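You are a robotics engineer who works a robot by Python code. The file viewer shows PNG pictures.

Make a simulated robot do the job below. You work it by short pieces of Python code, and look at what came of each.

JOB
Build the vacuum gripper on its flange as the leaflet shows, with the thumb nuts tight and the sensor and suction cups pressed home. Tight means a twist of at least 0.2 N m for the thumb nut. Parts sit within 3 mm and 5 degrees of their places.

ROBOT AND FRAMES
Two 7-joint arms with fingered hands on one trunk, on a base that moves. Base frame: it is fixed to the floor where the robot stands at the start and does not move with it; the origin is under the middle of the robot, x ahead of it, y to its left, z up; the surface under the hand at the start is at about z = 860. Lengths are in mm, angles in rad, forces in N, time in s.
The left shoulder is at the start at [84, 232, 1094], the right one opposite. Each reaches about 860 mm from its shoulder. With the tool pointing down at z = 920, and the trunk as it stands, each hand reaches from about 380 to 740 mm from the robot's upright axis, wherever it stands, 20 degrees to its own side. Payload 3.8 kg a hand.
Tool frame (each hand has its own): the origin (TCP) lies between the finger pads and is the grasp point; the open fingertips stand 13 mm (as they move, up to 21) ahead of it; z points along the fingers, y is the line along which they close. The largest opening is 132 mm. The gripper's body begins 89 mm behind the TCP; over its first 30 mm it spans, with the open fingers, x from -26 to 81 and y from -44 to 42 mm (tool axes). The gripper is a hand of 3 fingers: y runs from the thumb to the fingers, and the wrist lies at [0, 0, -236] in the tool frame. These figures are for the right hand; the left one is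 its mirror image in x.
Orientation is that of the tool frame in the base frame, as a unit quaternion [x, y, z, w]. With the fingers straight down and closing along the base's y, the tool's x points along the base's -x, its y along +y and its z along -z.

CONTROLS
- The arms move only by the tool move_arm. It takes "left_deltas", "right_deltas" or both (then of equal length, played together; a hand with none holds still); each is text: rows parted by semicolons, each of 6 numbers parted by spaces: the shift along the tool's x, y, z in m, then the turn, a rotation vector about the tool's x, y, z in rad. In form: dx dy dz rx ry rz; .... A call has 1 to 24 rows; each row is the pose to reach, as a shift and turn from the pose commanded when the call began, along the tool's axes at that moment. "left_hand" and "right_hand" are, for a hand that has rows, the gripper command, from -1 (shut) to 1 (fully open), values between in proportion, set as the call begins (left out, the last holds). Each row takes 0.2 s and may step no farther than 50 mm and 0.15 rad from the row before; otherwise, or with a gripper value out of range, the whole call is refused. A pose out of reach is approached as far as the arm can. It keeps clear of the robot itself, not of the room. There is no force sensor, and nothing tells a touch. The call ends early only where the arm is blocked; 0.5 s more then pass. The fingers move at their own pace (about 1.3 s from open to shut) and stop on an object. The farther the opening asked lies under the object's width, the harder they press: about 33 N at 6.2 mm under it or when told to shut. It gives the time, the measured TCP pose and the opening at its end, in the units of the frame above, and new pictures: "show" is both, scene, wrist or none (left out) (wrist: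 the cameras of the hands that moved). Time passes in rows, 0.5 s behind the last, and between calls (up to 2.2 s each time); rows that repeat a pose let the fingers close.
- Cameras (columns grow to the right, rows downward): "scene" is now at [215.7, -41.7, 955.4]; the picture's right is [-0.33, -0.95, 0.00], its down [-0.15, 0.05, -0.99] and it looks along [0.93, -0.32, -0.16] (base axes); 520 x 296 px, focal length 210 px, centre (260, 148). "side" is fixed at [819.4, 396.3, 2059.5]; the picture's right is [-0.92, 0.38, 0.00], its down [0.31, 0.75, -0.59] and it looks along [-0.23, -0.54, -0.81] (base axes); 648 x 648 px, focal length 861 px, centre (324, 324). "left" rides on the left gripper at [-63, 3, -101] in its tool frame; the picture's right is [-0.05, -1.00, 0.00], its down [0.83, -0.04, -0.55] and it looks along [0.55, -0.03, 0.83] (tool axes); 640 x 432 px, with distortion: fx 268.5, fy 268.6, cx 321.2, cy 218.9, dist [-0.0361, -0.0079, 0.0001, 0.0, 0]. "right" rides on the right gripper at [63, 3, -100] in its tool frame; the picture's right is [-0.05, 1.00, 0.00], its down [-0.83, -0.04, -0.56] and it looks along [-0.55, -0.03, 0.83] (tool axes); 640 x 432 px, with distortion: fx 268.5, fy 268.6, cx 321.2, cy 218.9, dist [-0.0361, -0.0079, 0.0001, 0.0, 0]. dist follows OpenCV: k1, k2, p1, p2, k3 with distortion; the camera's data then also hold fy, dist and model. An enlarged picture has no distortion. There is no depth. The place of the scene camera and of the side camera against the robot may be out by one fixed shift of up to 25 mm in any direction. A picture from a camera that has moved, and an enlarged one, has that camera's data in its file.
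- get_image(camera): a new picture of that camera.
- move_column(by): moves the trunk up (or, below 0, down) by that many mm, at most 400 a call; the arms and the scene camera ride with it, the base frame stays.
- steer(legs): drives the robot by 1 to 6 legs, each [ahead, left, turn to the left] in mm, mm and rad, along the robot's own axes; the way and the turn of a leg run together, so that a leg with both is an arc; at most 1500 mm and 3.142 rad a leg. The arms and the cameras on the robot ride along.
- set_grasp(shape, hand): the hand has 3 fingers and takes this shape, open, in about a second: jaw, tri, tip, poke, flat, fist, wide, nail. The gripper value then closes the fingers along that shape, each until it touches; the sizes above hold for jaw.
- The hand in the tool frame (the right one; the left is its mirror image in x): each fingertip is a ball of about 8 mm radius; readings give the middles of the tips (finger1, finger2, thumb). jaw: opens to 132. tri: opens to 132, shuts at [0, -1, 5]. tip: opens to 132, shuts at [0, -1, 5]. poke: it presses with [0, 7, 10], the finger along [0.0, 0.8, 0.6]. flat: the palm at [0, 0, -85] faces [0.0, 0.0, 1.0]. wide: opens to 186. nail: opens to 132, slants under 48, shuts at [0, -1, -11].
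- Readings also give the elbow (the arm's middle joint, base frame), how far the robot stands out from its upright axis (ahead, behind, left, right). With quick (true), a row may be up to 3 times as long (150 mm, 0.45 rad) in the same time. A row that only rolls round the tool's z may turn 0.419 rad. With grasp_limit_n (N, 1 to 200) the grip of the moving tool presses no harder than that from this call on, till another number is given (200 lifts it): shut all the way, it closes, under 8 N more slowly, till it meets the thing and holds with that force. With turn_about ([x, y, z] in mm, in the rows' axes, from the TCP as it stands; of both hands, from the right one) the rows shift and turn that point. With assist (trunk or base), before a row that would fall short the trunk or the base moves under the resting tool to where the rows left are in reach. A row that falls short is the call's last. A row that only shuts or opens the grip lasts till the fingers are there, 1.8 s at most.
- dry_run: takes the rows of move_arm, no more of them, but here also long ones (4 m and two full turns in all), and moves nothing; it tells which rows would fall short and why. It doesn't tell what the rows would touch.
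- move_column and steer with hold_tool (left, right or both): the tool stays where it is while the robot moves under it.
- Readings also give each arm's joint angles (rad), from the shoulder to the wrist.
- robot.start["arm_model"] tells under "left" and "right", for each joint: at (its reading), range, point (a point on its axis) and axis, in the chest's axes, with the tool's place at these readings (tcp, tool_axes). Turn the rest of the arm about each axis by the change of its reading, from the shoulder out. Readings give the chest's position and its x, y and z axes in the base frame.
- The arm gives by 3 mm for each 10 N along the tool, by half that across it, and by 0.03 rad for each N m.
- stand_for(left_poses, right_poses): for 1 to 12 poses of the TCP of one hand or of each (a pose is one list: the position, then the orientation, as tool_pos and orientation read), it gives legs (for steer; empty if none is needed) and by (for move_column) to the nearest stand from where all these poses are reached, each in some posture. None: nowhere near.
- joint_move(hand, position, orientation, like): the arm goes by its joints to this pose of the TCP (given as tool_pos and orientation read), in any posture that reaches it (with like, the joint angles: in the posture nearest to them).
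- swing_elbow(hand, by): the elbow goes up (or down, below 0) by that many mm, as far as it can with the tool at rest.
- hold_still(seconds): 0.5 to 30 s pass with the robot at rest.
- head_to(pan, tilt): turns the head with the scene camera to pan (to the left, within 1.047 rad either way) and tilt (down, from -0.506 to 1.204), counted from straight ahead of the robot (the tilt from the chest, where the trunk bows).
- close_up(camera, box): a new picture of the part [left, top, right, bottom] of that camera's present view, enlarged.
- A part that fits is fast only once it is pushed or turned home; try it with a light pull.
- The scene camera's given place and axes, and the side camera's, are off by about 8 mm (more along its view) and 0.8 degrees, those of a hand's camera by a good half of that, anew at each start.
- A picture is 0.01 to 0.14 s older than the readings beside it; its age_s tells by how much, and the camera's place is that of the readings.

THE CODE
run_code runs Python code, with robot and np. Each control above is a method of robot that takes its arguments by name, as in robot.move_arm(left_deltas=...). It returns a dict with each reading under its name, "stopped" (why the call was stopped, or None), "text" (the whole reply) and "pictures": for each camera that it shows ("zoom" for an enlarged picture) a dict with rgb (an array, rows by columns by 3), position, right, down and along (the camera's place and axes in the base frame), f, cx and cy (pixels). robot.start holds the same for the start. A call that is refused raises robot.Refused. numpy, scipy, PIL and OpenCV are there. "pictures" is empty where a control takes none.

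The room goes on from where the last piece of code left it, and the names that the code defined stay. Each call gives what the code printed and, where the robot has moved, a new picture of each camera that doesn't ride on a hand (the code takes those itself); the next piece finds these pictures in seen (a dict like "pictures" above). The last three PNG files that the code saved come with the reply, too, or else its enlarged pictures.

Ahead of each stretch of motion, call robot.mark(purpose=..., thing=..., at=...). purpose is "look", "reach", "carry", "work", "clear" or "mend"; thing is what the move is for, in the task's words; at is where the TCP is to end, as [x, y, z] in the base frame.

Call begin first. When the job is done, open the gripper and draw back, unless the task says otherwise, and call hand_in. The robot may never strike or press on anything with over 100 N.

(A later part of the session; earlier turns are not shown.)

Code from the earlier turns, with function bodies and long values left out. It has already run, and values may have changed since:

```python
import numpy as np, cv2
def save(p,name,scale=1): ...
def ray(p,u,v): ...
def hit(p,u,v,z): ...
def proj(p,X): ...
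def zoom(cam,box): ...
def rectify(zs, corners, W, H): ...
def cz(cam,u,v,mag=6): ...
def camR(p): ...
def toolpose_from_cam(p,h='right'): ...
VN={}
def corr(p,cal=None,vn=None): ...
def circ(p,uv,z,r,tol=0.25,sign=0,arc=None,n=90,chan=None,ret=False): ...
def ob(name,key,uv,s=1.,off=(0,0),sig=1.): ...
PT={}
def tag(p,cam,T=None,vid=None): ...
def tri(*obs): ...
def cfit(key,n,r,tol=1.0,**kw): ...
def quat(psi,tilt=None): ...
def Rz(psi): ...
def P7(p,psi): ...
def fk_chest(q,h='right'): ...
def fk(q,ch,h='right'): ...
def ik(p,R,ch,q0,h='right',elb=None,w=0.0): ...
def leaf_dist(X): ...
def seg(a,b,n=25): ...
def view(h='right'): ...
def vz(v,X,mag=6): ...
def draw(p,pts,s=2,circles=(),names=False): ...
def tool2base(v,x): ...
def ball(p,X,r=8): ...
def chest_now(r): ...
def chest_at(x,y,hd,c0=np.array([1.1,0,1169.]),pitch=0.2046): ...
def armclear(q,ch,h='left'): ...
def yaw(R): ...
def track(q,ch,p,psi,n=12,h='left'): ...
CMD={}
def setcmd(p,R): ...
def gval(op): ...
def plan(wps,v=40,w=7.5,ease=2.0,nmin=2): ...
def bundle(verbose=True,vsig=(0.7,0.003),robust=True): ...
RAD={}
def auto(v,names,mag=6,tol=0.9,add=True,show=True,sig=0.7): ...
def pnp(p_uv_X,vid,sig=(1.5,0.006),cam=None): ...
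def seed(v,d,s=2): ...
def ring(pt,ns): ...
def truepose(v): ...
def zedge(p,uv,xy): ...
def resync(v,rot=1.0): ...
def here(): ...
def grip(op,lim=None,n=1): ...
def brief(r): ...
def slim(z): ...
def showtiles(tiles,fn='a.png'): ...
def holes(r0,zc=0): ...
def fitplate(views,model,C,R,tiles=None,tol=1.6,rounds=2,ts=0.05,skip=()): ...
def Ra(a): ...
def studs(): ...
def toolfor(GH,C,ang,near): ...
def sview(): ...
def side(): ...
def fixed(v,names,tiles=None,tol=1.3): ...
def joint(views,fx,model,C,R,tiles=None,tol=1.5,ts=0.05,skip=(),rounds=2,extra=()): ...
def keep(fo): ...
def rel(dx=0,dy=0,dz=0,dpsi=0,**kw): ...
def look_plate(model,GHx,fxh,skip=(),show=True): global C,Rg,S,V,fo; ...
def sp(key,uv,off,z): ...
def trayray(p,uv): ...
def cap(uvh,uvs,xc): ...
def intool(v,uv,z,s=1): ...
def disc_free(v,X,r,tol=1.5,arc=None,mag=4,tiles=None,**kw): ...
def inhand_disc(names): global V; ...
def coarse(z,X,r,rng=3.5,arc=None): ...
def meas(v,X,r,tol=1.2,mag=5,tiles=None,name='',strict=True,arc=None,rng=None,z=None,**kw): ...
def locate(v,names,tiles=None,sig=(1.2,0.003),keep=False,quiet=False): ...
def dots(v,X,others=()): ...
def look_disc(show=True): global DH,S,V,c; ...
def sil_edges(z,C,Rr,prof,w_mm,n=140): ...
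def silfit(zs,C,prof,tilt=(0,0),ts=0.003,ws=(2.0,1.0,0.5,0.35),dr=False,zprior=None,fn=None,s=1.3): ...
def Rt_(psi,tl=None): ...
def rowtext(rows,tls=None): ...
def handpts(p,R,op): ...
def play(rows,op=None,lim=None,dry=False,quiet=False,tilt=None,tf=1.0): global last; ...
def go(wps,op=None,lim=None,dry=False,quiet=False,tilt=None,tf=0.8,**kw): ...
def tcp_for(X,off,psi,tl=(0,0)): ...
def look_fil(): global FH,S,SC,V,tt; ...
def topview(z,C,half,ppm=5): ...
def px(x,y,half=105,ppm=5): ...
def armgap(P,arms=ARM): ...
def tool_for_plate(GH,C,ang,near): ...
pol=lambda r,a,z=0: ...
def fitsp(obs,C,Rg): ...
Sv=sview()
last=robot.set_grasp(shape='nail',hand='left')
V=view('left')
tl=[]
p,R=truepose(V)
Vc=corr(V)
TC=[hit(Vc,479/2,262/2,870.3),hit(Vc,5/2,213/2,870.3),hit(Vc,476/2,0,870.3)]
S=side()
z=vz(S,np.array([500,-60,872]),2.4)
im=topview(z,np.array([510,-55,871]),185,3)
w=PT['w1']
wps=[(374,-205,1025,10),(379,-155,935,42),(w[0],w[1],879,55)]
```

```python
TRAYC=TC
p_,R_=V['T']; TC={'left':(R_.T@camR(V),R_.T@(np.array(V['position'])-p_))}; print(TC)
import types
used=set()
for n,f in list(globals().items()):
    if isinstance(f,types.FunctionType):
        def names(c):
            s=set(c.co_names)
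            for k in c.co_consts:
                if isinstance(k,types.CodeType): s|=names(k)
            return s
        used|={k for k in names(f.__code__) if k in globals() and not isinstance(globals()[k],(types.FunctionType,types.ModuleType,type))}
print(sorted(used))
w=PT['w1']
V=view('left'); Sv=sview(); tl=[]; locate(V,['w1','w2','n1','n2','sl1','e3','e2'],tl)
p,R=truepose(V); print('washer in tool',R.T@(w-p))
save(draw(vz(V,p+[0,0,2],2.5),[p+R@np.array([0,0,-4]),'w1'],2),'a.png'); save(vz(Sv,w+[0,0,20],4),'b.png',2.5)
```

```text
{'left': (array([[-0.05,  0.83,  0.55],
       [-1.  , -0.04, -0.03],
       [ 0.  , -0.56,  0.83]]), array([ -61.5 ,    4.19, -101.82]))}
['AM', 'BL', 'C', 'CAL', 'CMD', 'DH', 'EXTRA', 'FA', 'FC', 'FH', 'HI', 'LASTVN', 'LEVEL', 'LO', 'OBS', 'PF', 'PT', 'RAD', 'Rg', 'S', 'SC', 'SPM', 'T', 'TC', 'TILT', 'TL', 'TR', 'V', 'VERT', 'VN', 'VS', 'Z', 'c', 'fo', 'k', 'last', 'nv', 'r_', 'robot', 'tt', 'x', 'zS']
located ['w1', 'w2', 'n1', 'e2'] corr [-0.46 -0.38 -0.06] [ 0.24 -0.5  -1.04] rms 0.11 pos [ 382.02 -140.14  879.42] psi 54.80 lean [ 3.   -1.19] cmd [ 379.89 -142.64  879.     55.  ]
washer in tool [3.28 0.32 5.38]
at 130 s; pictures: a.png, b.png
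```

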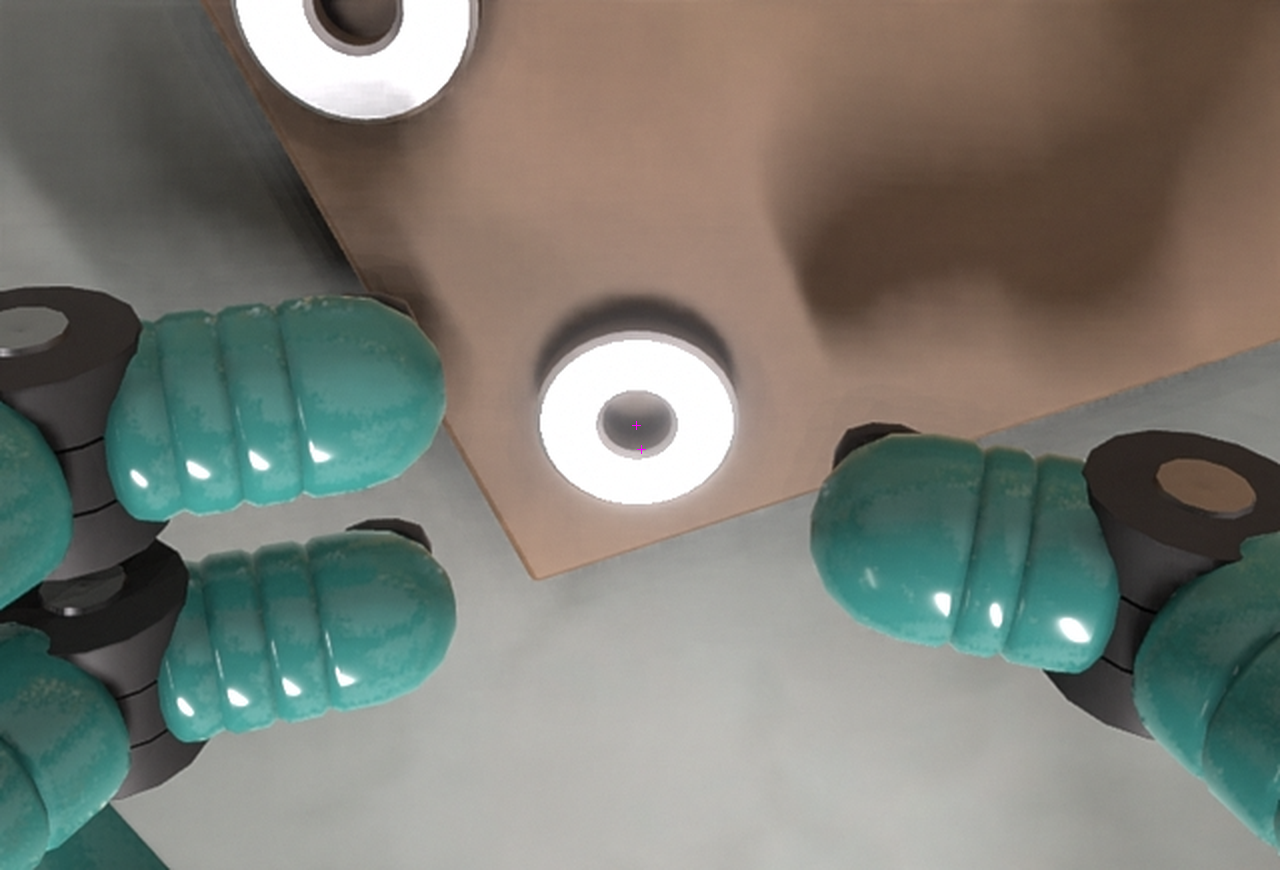

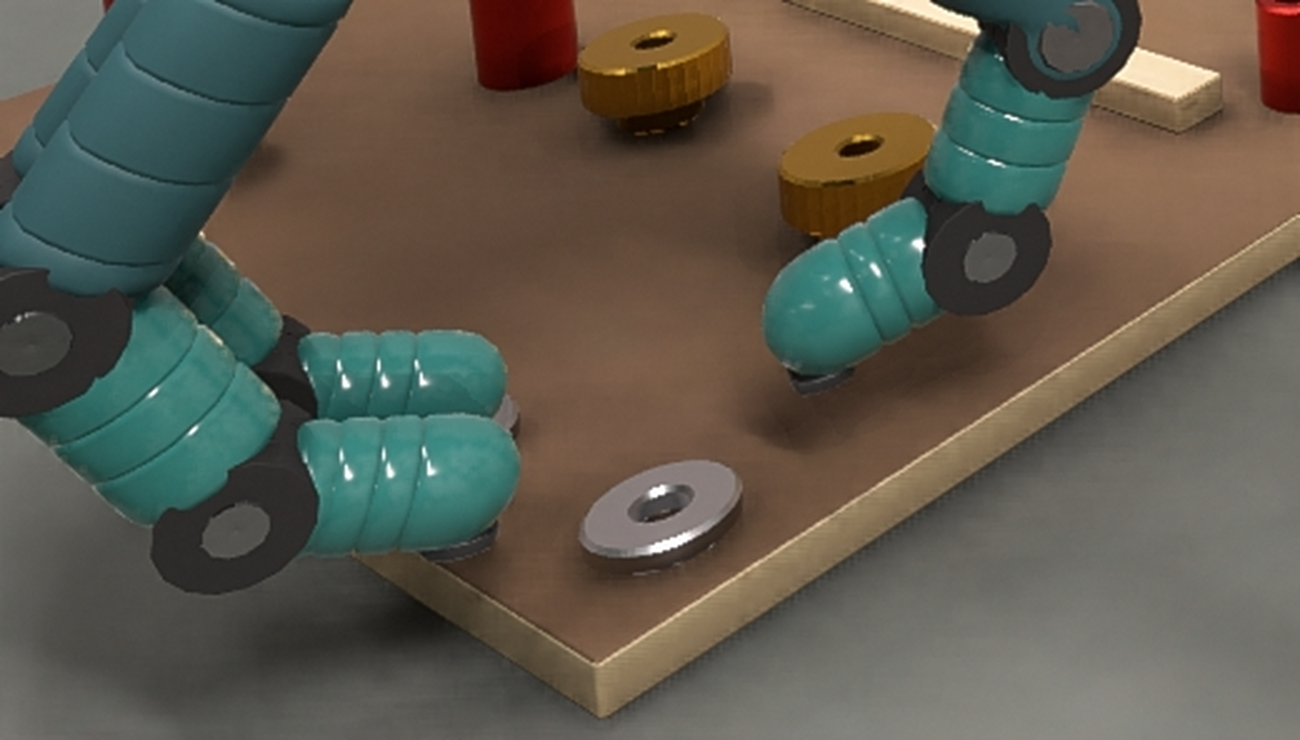

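```python
def nudge_to(v,P,k=1.0):
    """command that takes the TCP from its measured place to P"""
    return np.r_[CMD['p']+k*(np.array(P)-truepose(v)[0]),CMD['psi']]
want=w-Rz(55)@np.array([0,2.6,0]); want[2]=866.4
t=nudge_to(V,want); print(t)
h=here()
play([np.r_[h[:2]+(t-h)[:2]*0.6,h[2]-2,55],np.r_[t[:2],h[2]-5.5,55],np.r_[t[:2],t[2]+3,55],t],op=21)
V=view('left'); Sv=sview(); tl=[]; locate(V,['w1','w2','n1','e2'],tl)
p,R=truepose(V); print('washer in tool',R.T@(w-p))
save(draw(vz(V,p+[0,0,6],3),[p+R@np.array([0,0,-4]),'w1'],1.6),'a.png'); save(vz(Sv,w+[0,0,6],6),'b.png',2.5)
```

```text
[ 379.88 -146.63  865.98   55.  ]
t 131.1 pos [378.7, -147.7, 868.1] cmd [ 379.9 -146.6  866. ] psi 54.7/55.0 lean [ 1. -2.] open 21.1 tips [[-12.1, 17.9, -11.4], [12.2, 17.1, -10.4], [-0.1, -20.1, -12.2]]
   q [ 1.15  1.86 -1.41  2.42 -1.72  1.05  0.68] elbow [284.3, 91.9, 1256.1] leaf 354  
located ['w1', 'w2', 'n1'] corr [-0.04  0.04  0.  ] [ 0.16 -0.23 -0.21] rms 0.15 pos [ 380.89 -145.71  866.62] psi 54.67 lean [ 2.87 -0.28] cmd [ 379.88 -146.63  865.98   55.  ]
washer in tool [-1.93  2.58 -7.42]
at 131 s; pictures: scene, side, a.png, b.png
```

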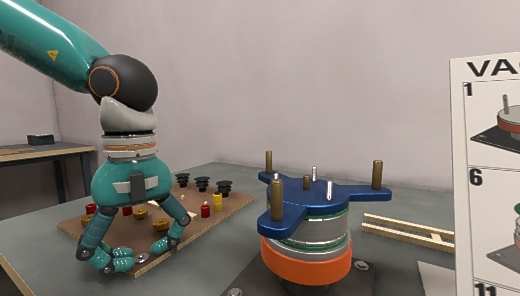

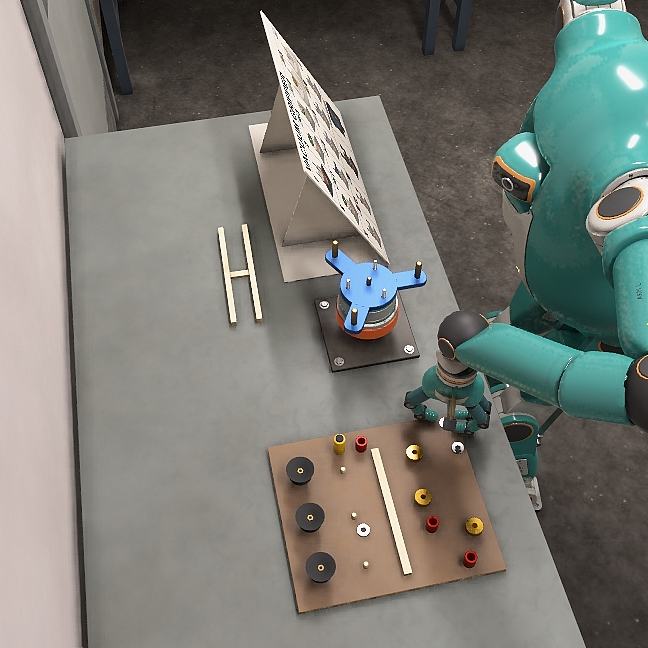

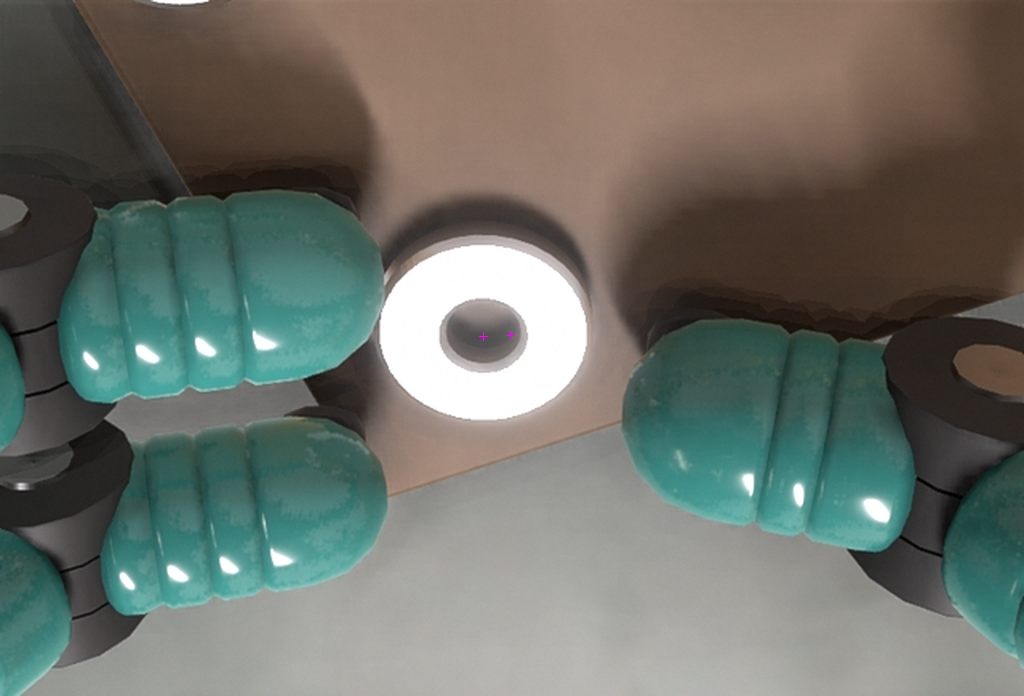

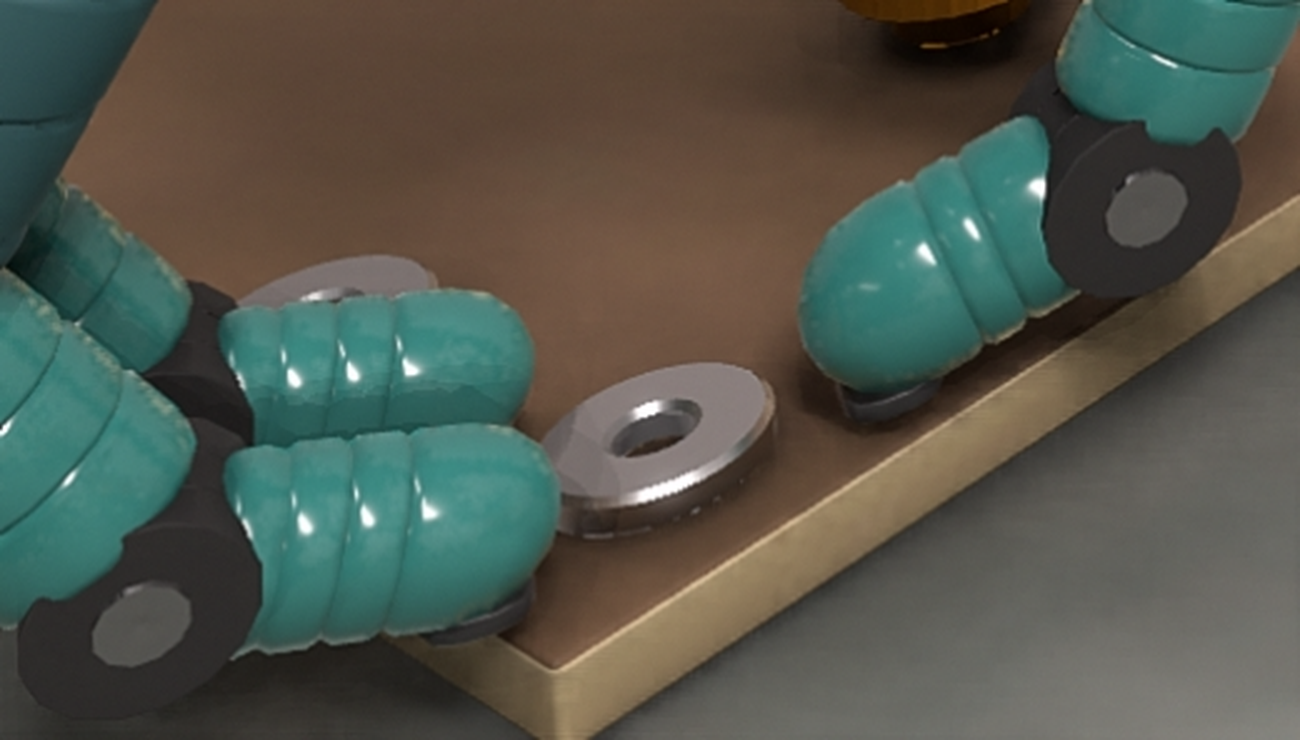

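```python
t=here()+np.r_[Rz(55)@np.array([-1.5,0,0.3]),0]
play([t]*7,op=0,lim=5)
def wash(v,X,r=4.0,show=None):
    """place of a ring's top from one picture: its radius gives the depth"""
    X=np.array(X,float); o=corr(v)['position']
    for it in range(2):
        m=meas(v,X,r,strict=False,mag=6,rng=4 if it==0 else 1,tiles=show if it else None,name='%.0f'%r); X=m['C']
    return m
V=view('left'); Sv=sview(); tl=[]; locate(V,['w2','n1','e2'],tl)
p,R=truepose(V); m=wash(V,p+R@np.array([0,4,-7.5])); print('washer in tool',R.T@(m['C']-p),m['r'])
save(draw(vz(V,p+[0,0,6],3),[p+R@np.array([0,0,-4]),m['C']],1.6),'a.png'); save(vz(Sv,w+[0,0,6],6),'b.png',2.5)
```

```text
t 133.0 pos [380.1, -145.0, 867.3] cmd [ 380.7 -145.4  865.7] psi 54.7/55.0 lean [ 1. -2.] open 7.4 tips [[-12.1, 14.3, -10.2], [11.9, 6.4, -10.7], [0.3, -16.8, -11.5]]
   q [ 1.15  1.87 -1.41  2.41 -1.72  1.04  0.68] elbow [280.0, 93.8, 1255.3] leaf 356  
located ['w2', 'n1'] corr [-0.69  0.34  0.15] [-0.09  0.13  1.06] rms 0.04 pos [ 381.34 -144.55  865.96] psi 54.72 lean [ 3.69 -1.1 ] cmd [ 380.74 -145.4   865.68   55.  ]
washer in tool [-1.68  0.82 -7.49] 4.074570591130386
at 133 s; pictures: scene, side, a.png, b.png
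```

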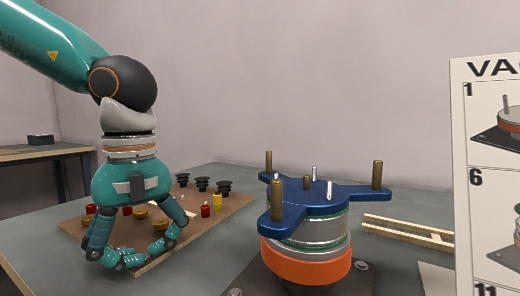

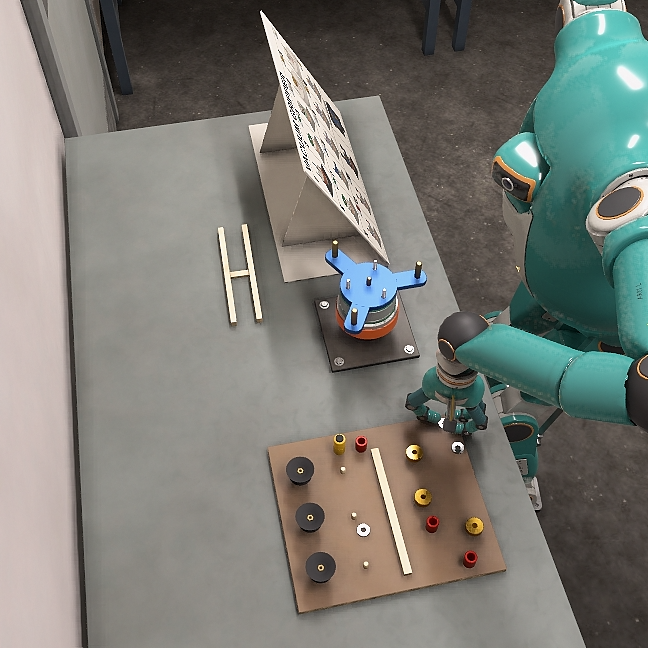

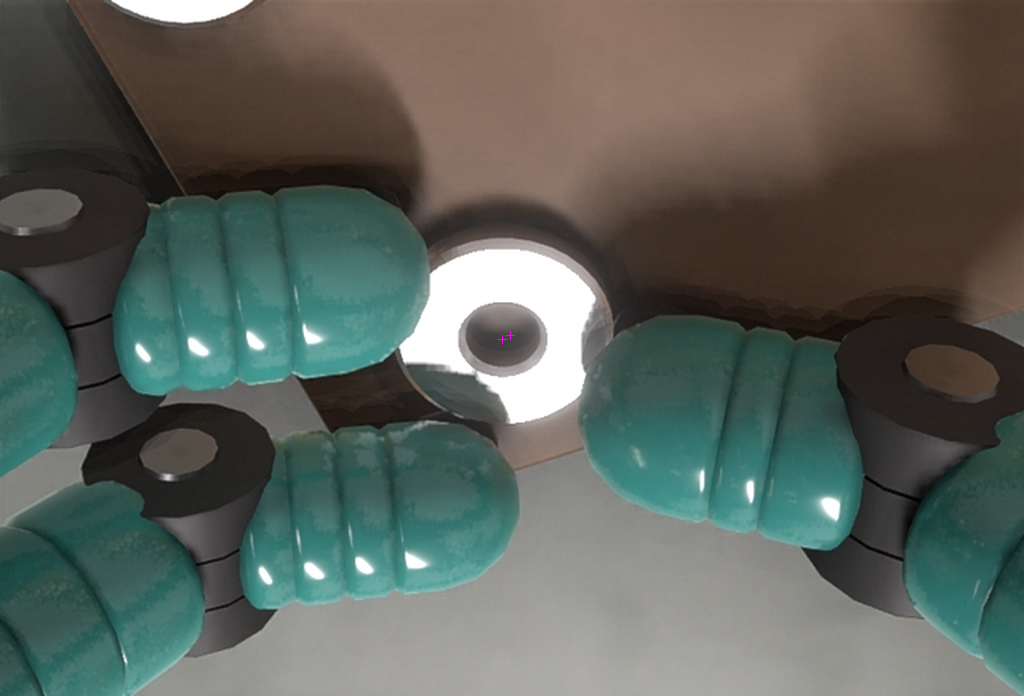

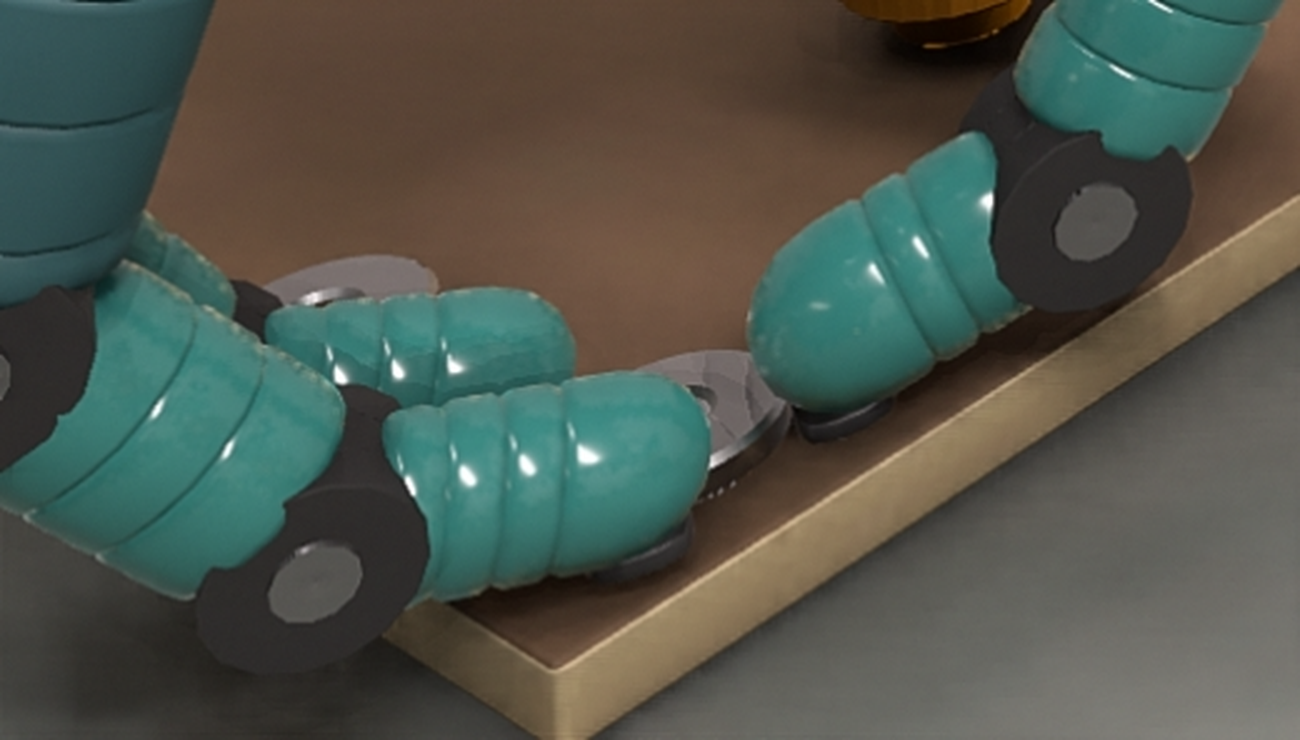

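```python
robot.mark(purpose='carry',thing='washer',at=[407,-330,998])
h=here()
play([h+[0,0,z,0] for z in(0.7,1.2,3,8,16,22)])
V=view('left'); Sv=sview(); tl=[]; locate(V,['w2','n1','e2','n2'],tl)
p,R=truepose(V); m=wash(V,p+R@np.array([0,2,-7.5])); print('washer in tool',R.T@(m['C']-p),m['r'])
save(draw(vz(V,p+[0,0,6],3),[p+R@np.array([0,0,-4]),m['C']],1.6),'a.png'); save(vz(Sv,p+[0,0,0],5),'b.png',2.5)
```

```text
t 134.5 pos [379.1, -146.0, 888.3] cmd [ 380.7 -145.4  887.7] psi 54.8/55.0 lean [ 1. -2.] open 6.9 tips [[-12.1, 14.3, -10.2], [12.0, 3.5, -12.9], [0.3, -16.8, -11.5]]
   q [ 1.18  1.91 -1.38  2.43 -1.65  1.08  0.65] elbow [268.8, 97.1, 1265.7] leaf 360  
located ['w2', 'n1'] corr [ 2.12  0.09 -0.56] [-0.08 -0.26 -1.19] rms 0.06 pos [ 380.76 -144.41  887.19] psi 54.68 lean [ 2.35 -2.62] cmd [ 380.74 -145.4   887.68   55.  ]
washer in tool [-1.72  0.87 -7.5 ] 4.064528107974395
at 135 s; pictures: scene, side, a.png, b.png
```

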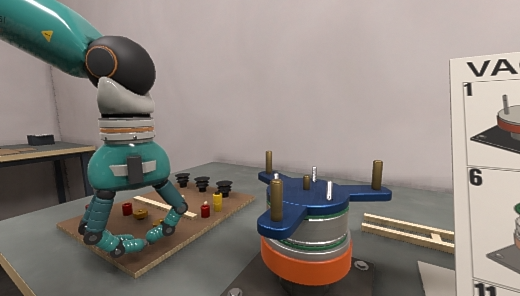

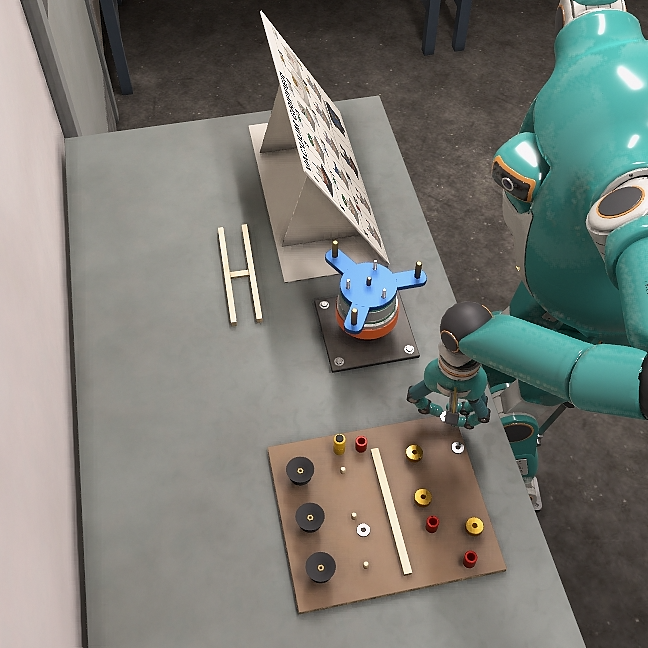

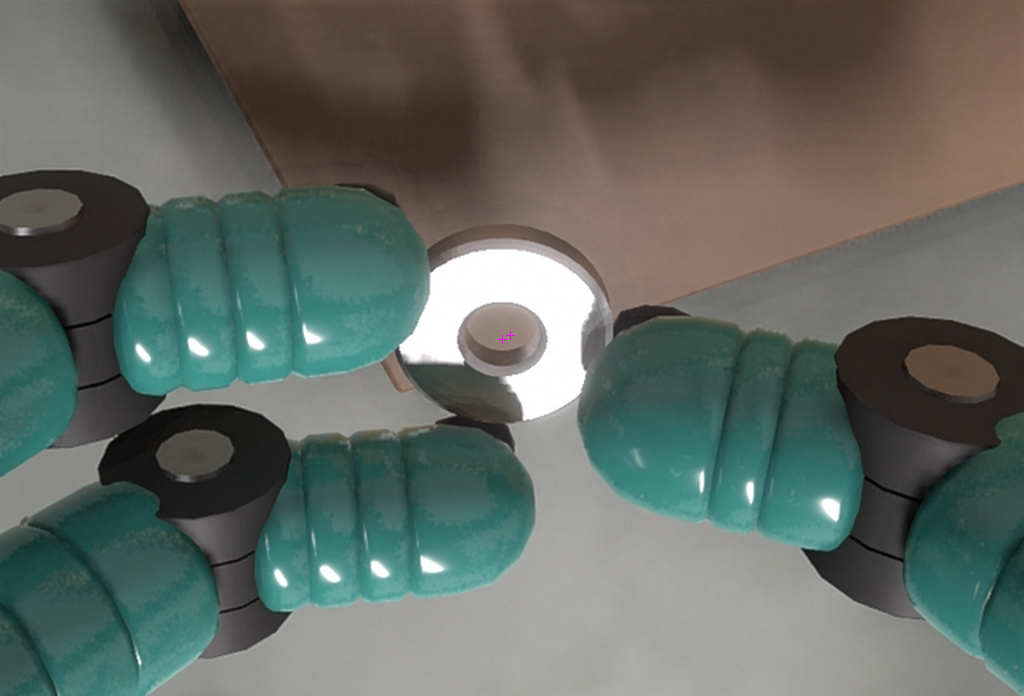

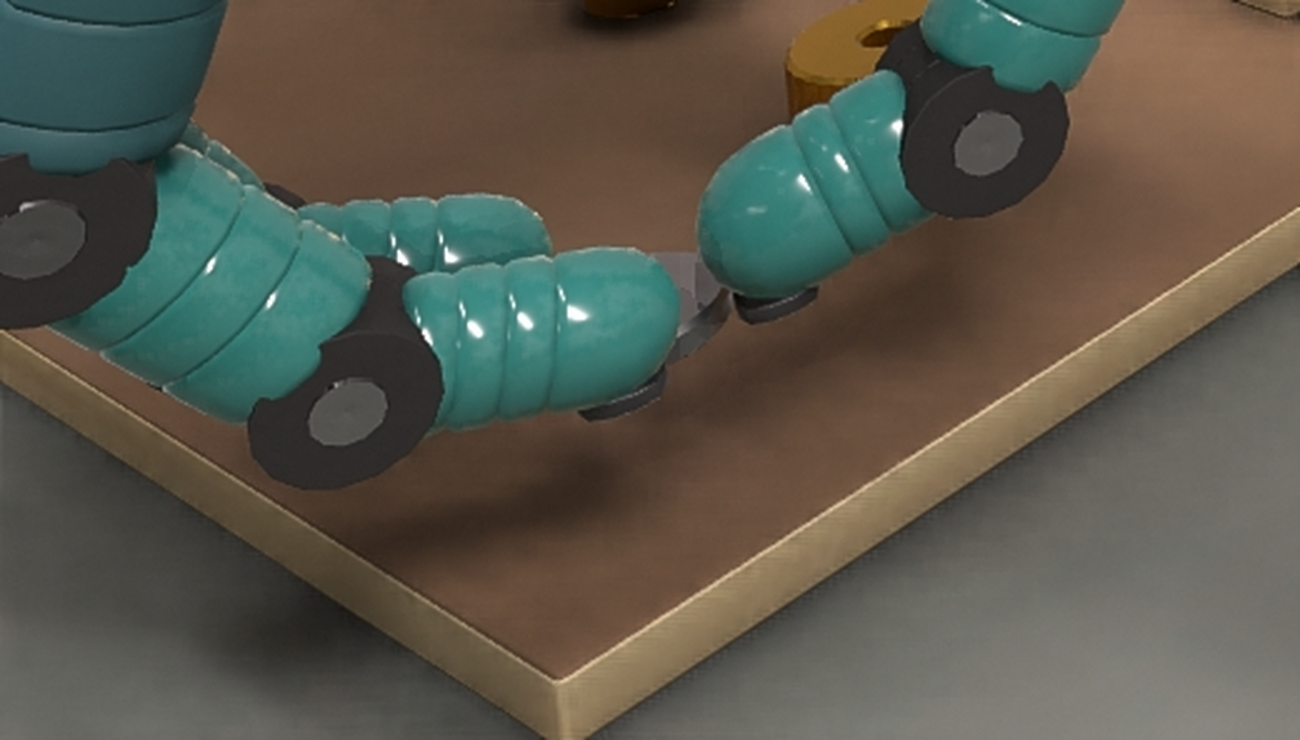

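```python
def ring_in_hand(v,off,r=4.03,tiles=None,name='ring'):
    p,R=truepose(v); m=meas(v,p+R@np.array(off,float),r,strict=False,mag=6,rng=2.5,tiles=tiles,name=name)
    return R.T@(m['C']-p),m
OFF,m=ring_in_hand(V,[-2.1,0.9,-8.08]); print(OFF,m['r'])
t=tcp_for(PT['Ct']+[0,0,4+7],OFF,60)
wps=[(383,-160,945,55),(392,-230,1022,57),(t[0]-3,t[1]+22,1026,60),tuple(t)]
go(wps)
def look_ring(tgt,fx,off,r=4.03,thick=4,mag=4,scene=True):
    global V,Sv,OFF
    V=view('left'); tl=[]; locate(V,fx,tl); OFF,m=ring_in_hand(V,off,r,tl); p,R=truepose(V); X=p+R@OFF; d=X-PT[tgt]-[0,0,thick]
    print('in hand',OFF,'r %.2f res %.2f'%(m['r'],m['res']),'| bottom centre minus target',d)
    ims=[draw(vz(V,X,mag),[X,tgt],1.2,[(X,r),(PT[tgt],RAD[tgt],(0,255,0))])]
    if scene:
        Sv=sview(); ims.append(draw(vz(Sv,X-[0,0,4],6),[X,tgt],1.2*432/296))
    save(np.hstack([i[:518] for i in ims]),'b.png'); showtiles(tl); return d
d=look_ring('Ct',['At','Bt','Ct','P0','e2','e3','w2','n1','Pb'],OFF)
```

```text
[-2.09  0.89 -8.08] 4.028045204758985
t 136.8 pos [402.4, -334.2, 1010.5] cmd [ 406.7 -332.3 1007.5] psi 59.8/60.0 lean [-2.  3.] open 5.5 tips [[-12.1, 14.3, -10.2], [12.0, 3.5, -12.9], [-0.2, -15.0, -10.9]]
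   q [ 1.64  1.33 -1.21  2.2  -1.35  1.55  1.13] elbow [400.3, -37.0, 1250.1] leaf 214  
located ['At', 'Bt', 'e3'] corr [-0.82 -0.9  -0.87] [-1.09 -0.5   0.05] rms 0.12 pos [ 404.61 -333.48 1008.91] psi 59.74 lean [-0.45  1.35] cmd [ 406.67 -332.27 1007.47   60.  ]
in hand [-2.35  1.13 -8.08] r 4.01 res 0.03 | bottom centre minus target [-2.12 -0.88  8.44]
at 137 s; pictures: scene, side, b.png, a.png
```

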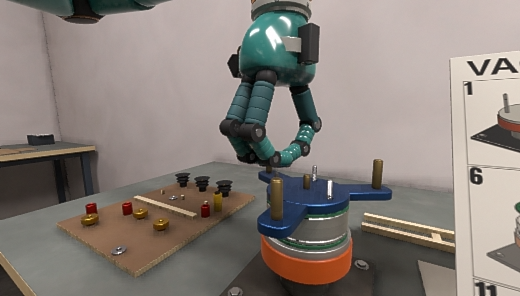

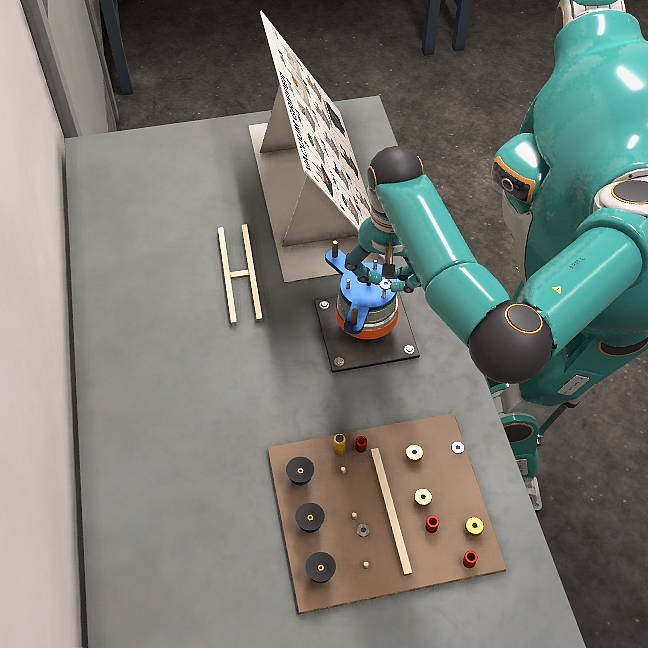

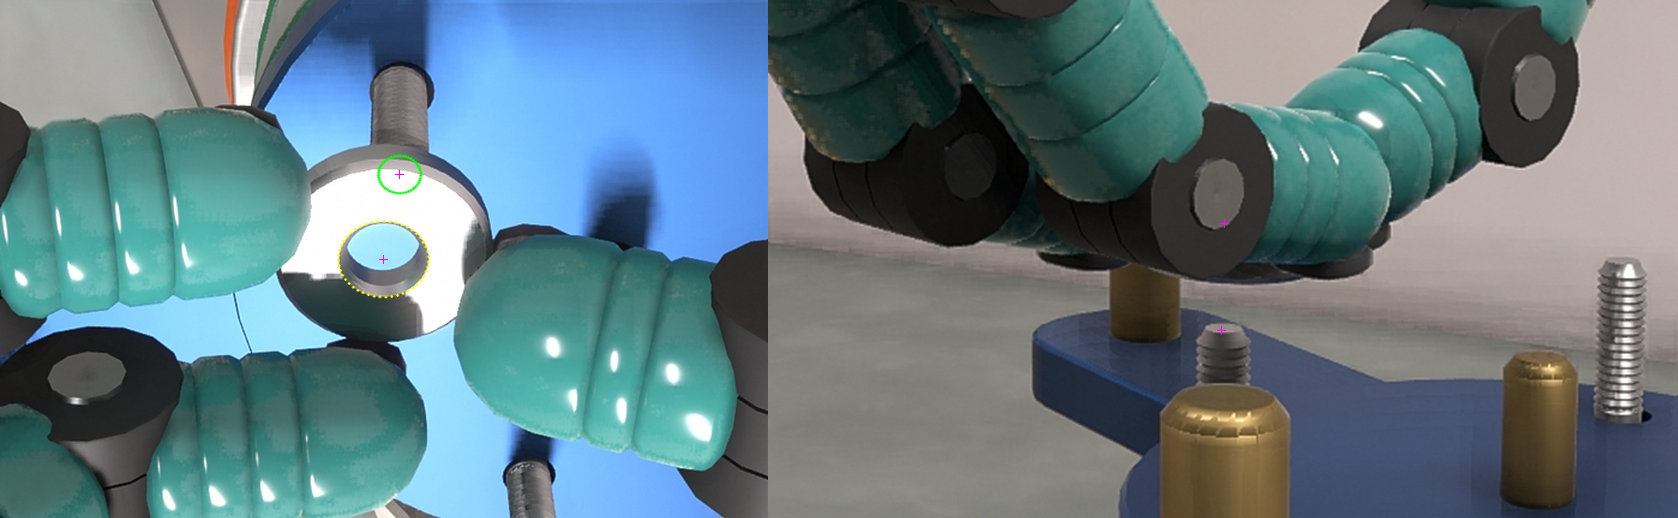

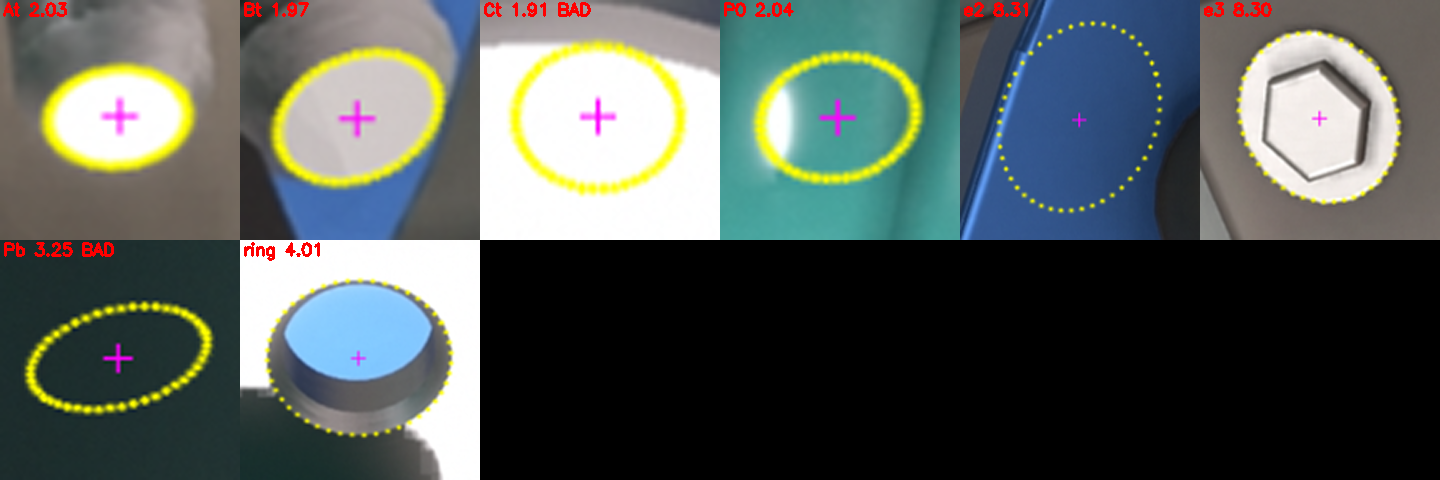

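```python
h=here(); c=-d*[0.85,0.85,0]
play([h+np.r_[c*0.8,0]+[0,0,-1.5,0],h+np.r_[c,0]+[0,0,-4.5,0],h+np.r_[c,0]+[0,0,-7,0]])
d=look_ring('Ct',['At','Bt','e3'],OFF,mag=6)
```

```text
t 137.6 pos [404.7, -331.5, 1003.3] cmd [ 408.5 -331.5 1000.5] psi 59.8/60.0 lean [-2.  3.] open 5.5 tips [[-12.1, 14.3, -10.2], [12.0, 3.5, -12.9], [-0.2, -15.0, -10.9]]
   q [ 1.62  1.34 -1.21  2.2  -1.37  1.53  1.12] elbow [400.5, -33.7, 1245.9] leaf 211  
located ['Bt', 'e3'] corr [-1.59 -0.94 -2.31] [-1.19 -3.04 -1.63] rms 0.31 pos [ 407.22 -331.12  998.94] psi 59.68 lean [2.61 1.42] cmd [ 408.47 -331.53 1000.47   60.  ]
in hand [-2.35  1.11 -8.08] r 4.00 res 0.03 | bottom centre minus target [ 0.49  1.47 -1.52]
at 138 s; pictures: scene, side, b.png, a.png
```

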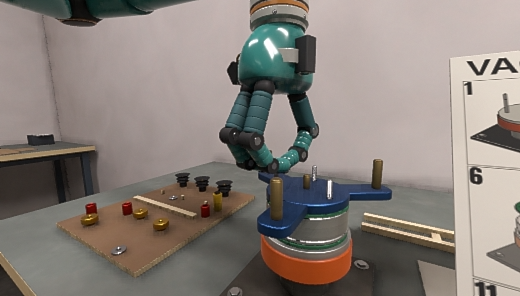

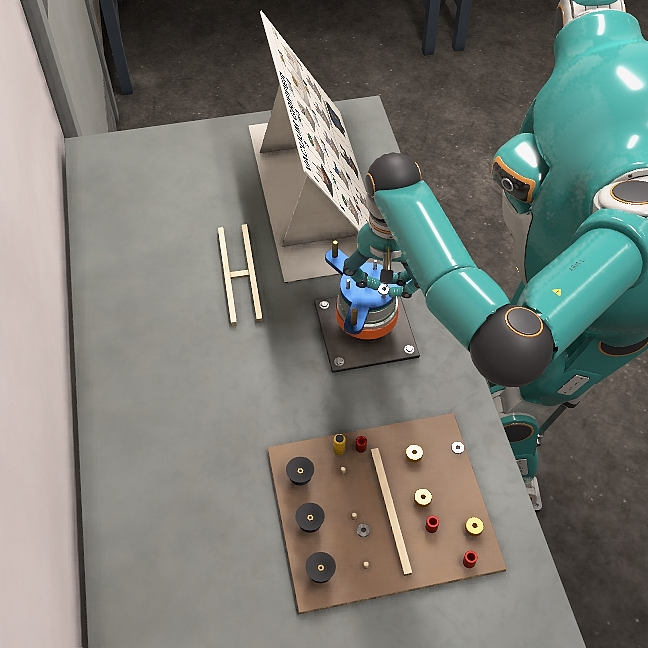

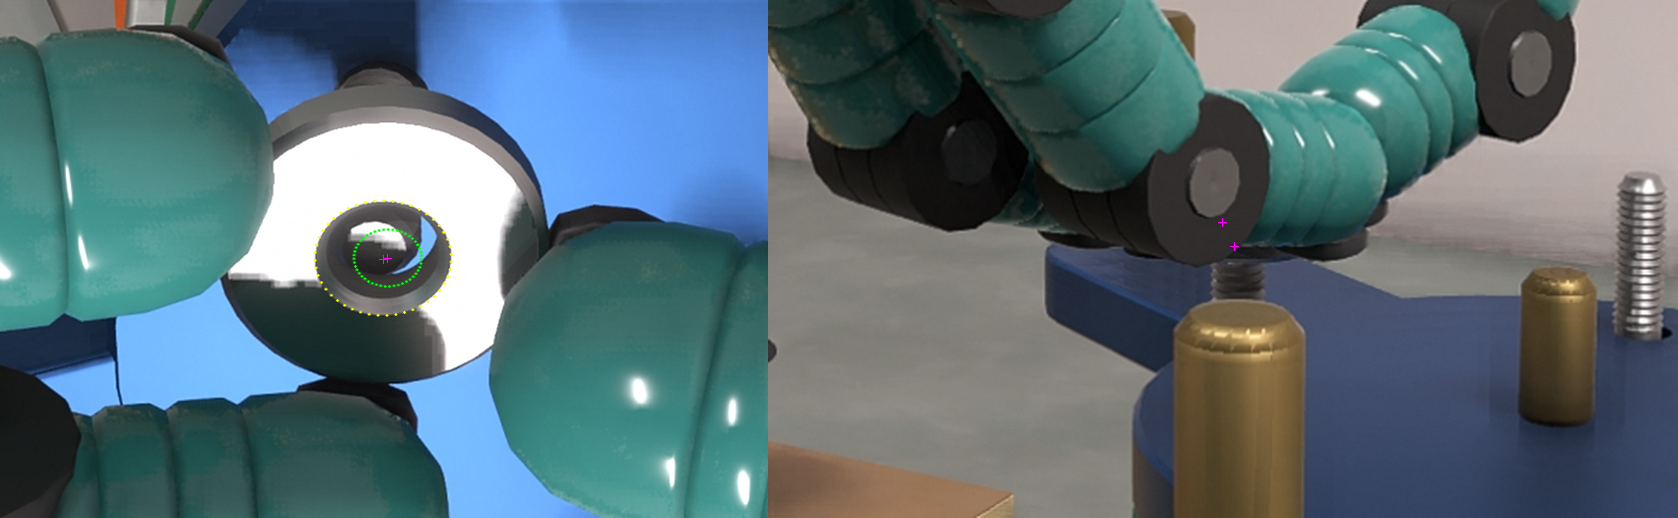

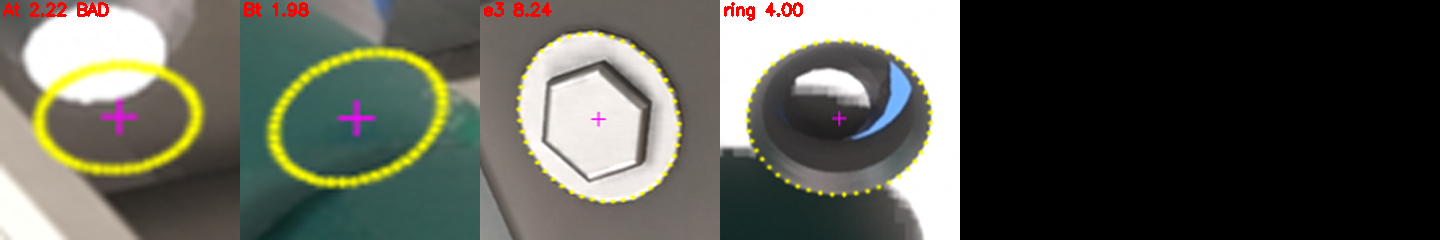

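```python
VN[V['vid']]=np.zeros(6)
z=vz(V,PT['Ct'],6); tl=[]
zz=vz(V,p*0+truepose(V)[0]+truepose(V)[1]@OFF,6)
m0=meas(V,PT['At'],2.05,strict=False,rng=3.5,tiles=tl); m1=meas(V,PT['e3'],8.4,strict=False,rng=3.5,tiles=tl)
print(m0['C']-PT['At'],m1['C']-PT['e3'])
pnp([(m0['p'],m0['uv'],PT['At'],0.7),(m1['p'],m1['uv'],PT['e3'],1.2)],V['vid'])
p,R=truepose(V); X=p+R@OFF; print(p,X-PT['Ct']-[0,0,4])
save(draw(vz(V,X,6),[X,'Ct'],2.5,[(X,4),(PT['Ct'],2.05,(0,255,0))])[200:880,400:1200],'b.png'); showtiles(tl)
```

```text
[0.46 0.55 0.  ] [0.36 0.92 0.  ]
[ 408.32 -330.84 1001.05] [1.61 1.77 0.58]
at 138 s; pictures: b.png, a.png
```

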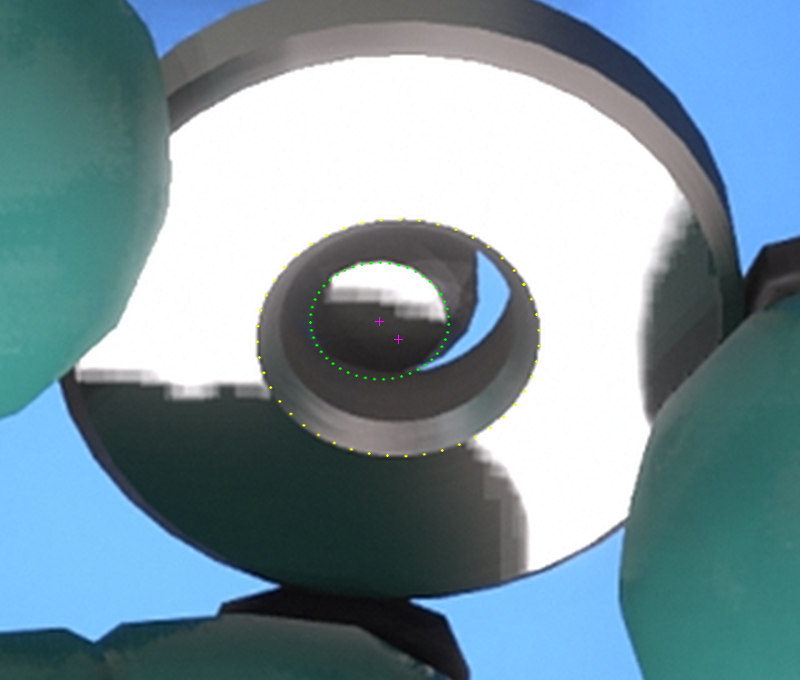

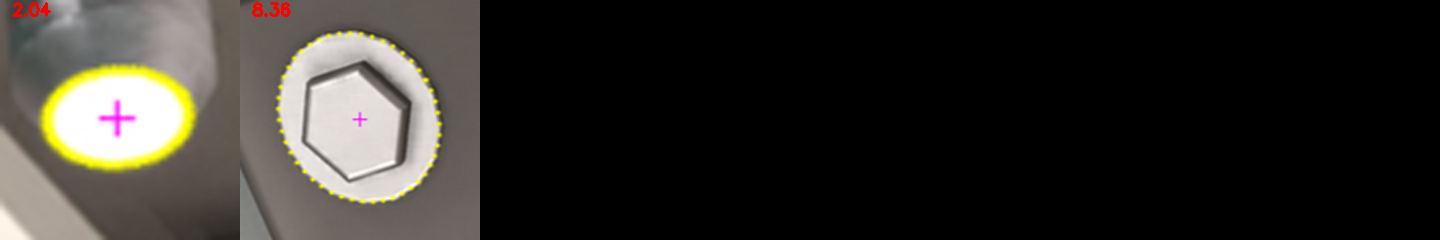

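```python
V=view('left'); tl=[]; locate(V,['At','e3'],tl); OFF,m=ring_in_hand(V,OFF,4.02,tl); p,R=truepose(V); X=p+R@OFF; print(OFF,X-PT['Ct']-[0,0,4])
S=side(); m2=meas(S,X,4.0,strict=False,mag=6,rng=3,tiles=tl); m3=meas(S,X,9.3,strict=False,mag=6,rng=3,tiles=tl); print(m2['C']-PT['Ct'],m3['C']-PT['Ct'],m3['r'])
for n in('Bt','At'): mm=meas(S,PT[n],2.05,strict=False,mag=6,rng=1.5,tiles=tl); print(n,mm['C']-PT[n])
showtiles(tl); save(draw(vz(S,X,6),[X,'Ct'],2)[400:900,400:900],'b.png',2)
```

```text
located ['At', 'e3'] corr [-0.51 -0.74 -0.23] [-1.04 -0.59 -0.31] rms 0.10 pos [ 408.3  -330.92 1001.02] psi 59.75 lean [0.17 1.57] cmd [ 408.47 -331.53 1000.47   60.  ]
[-2.35  1.11 -8.08] [1.58 1.68 0.56]
[1.42 1.7  4.56] [1.55 1.75 4.56] 9.250597057696964
Bt [-0.14 -0.09  0.  ]
At [-0.07 -0.03  0.  ]
at 138 s; pictures: a.png, b.png
```

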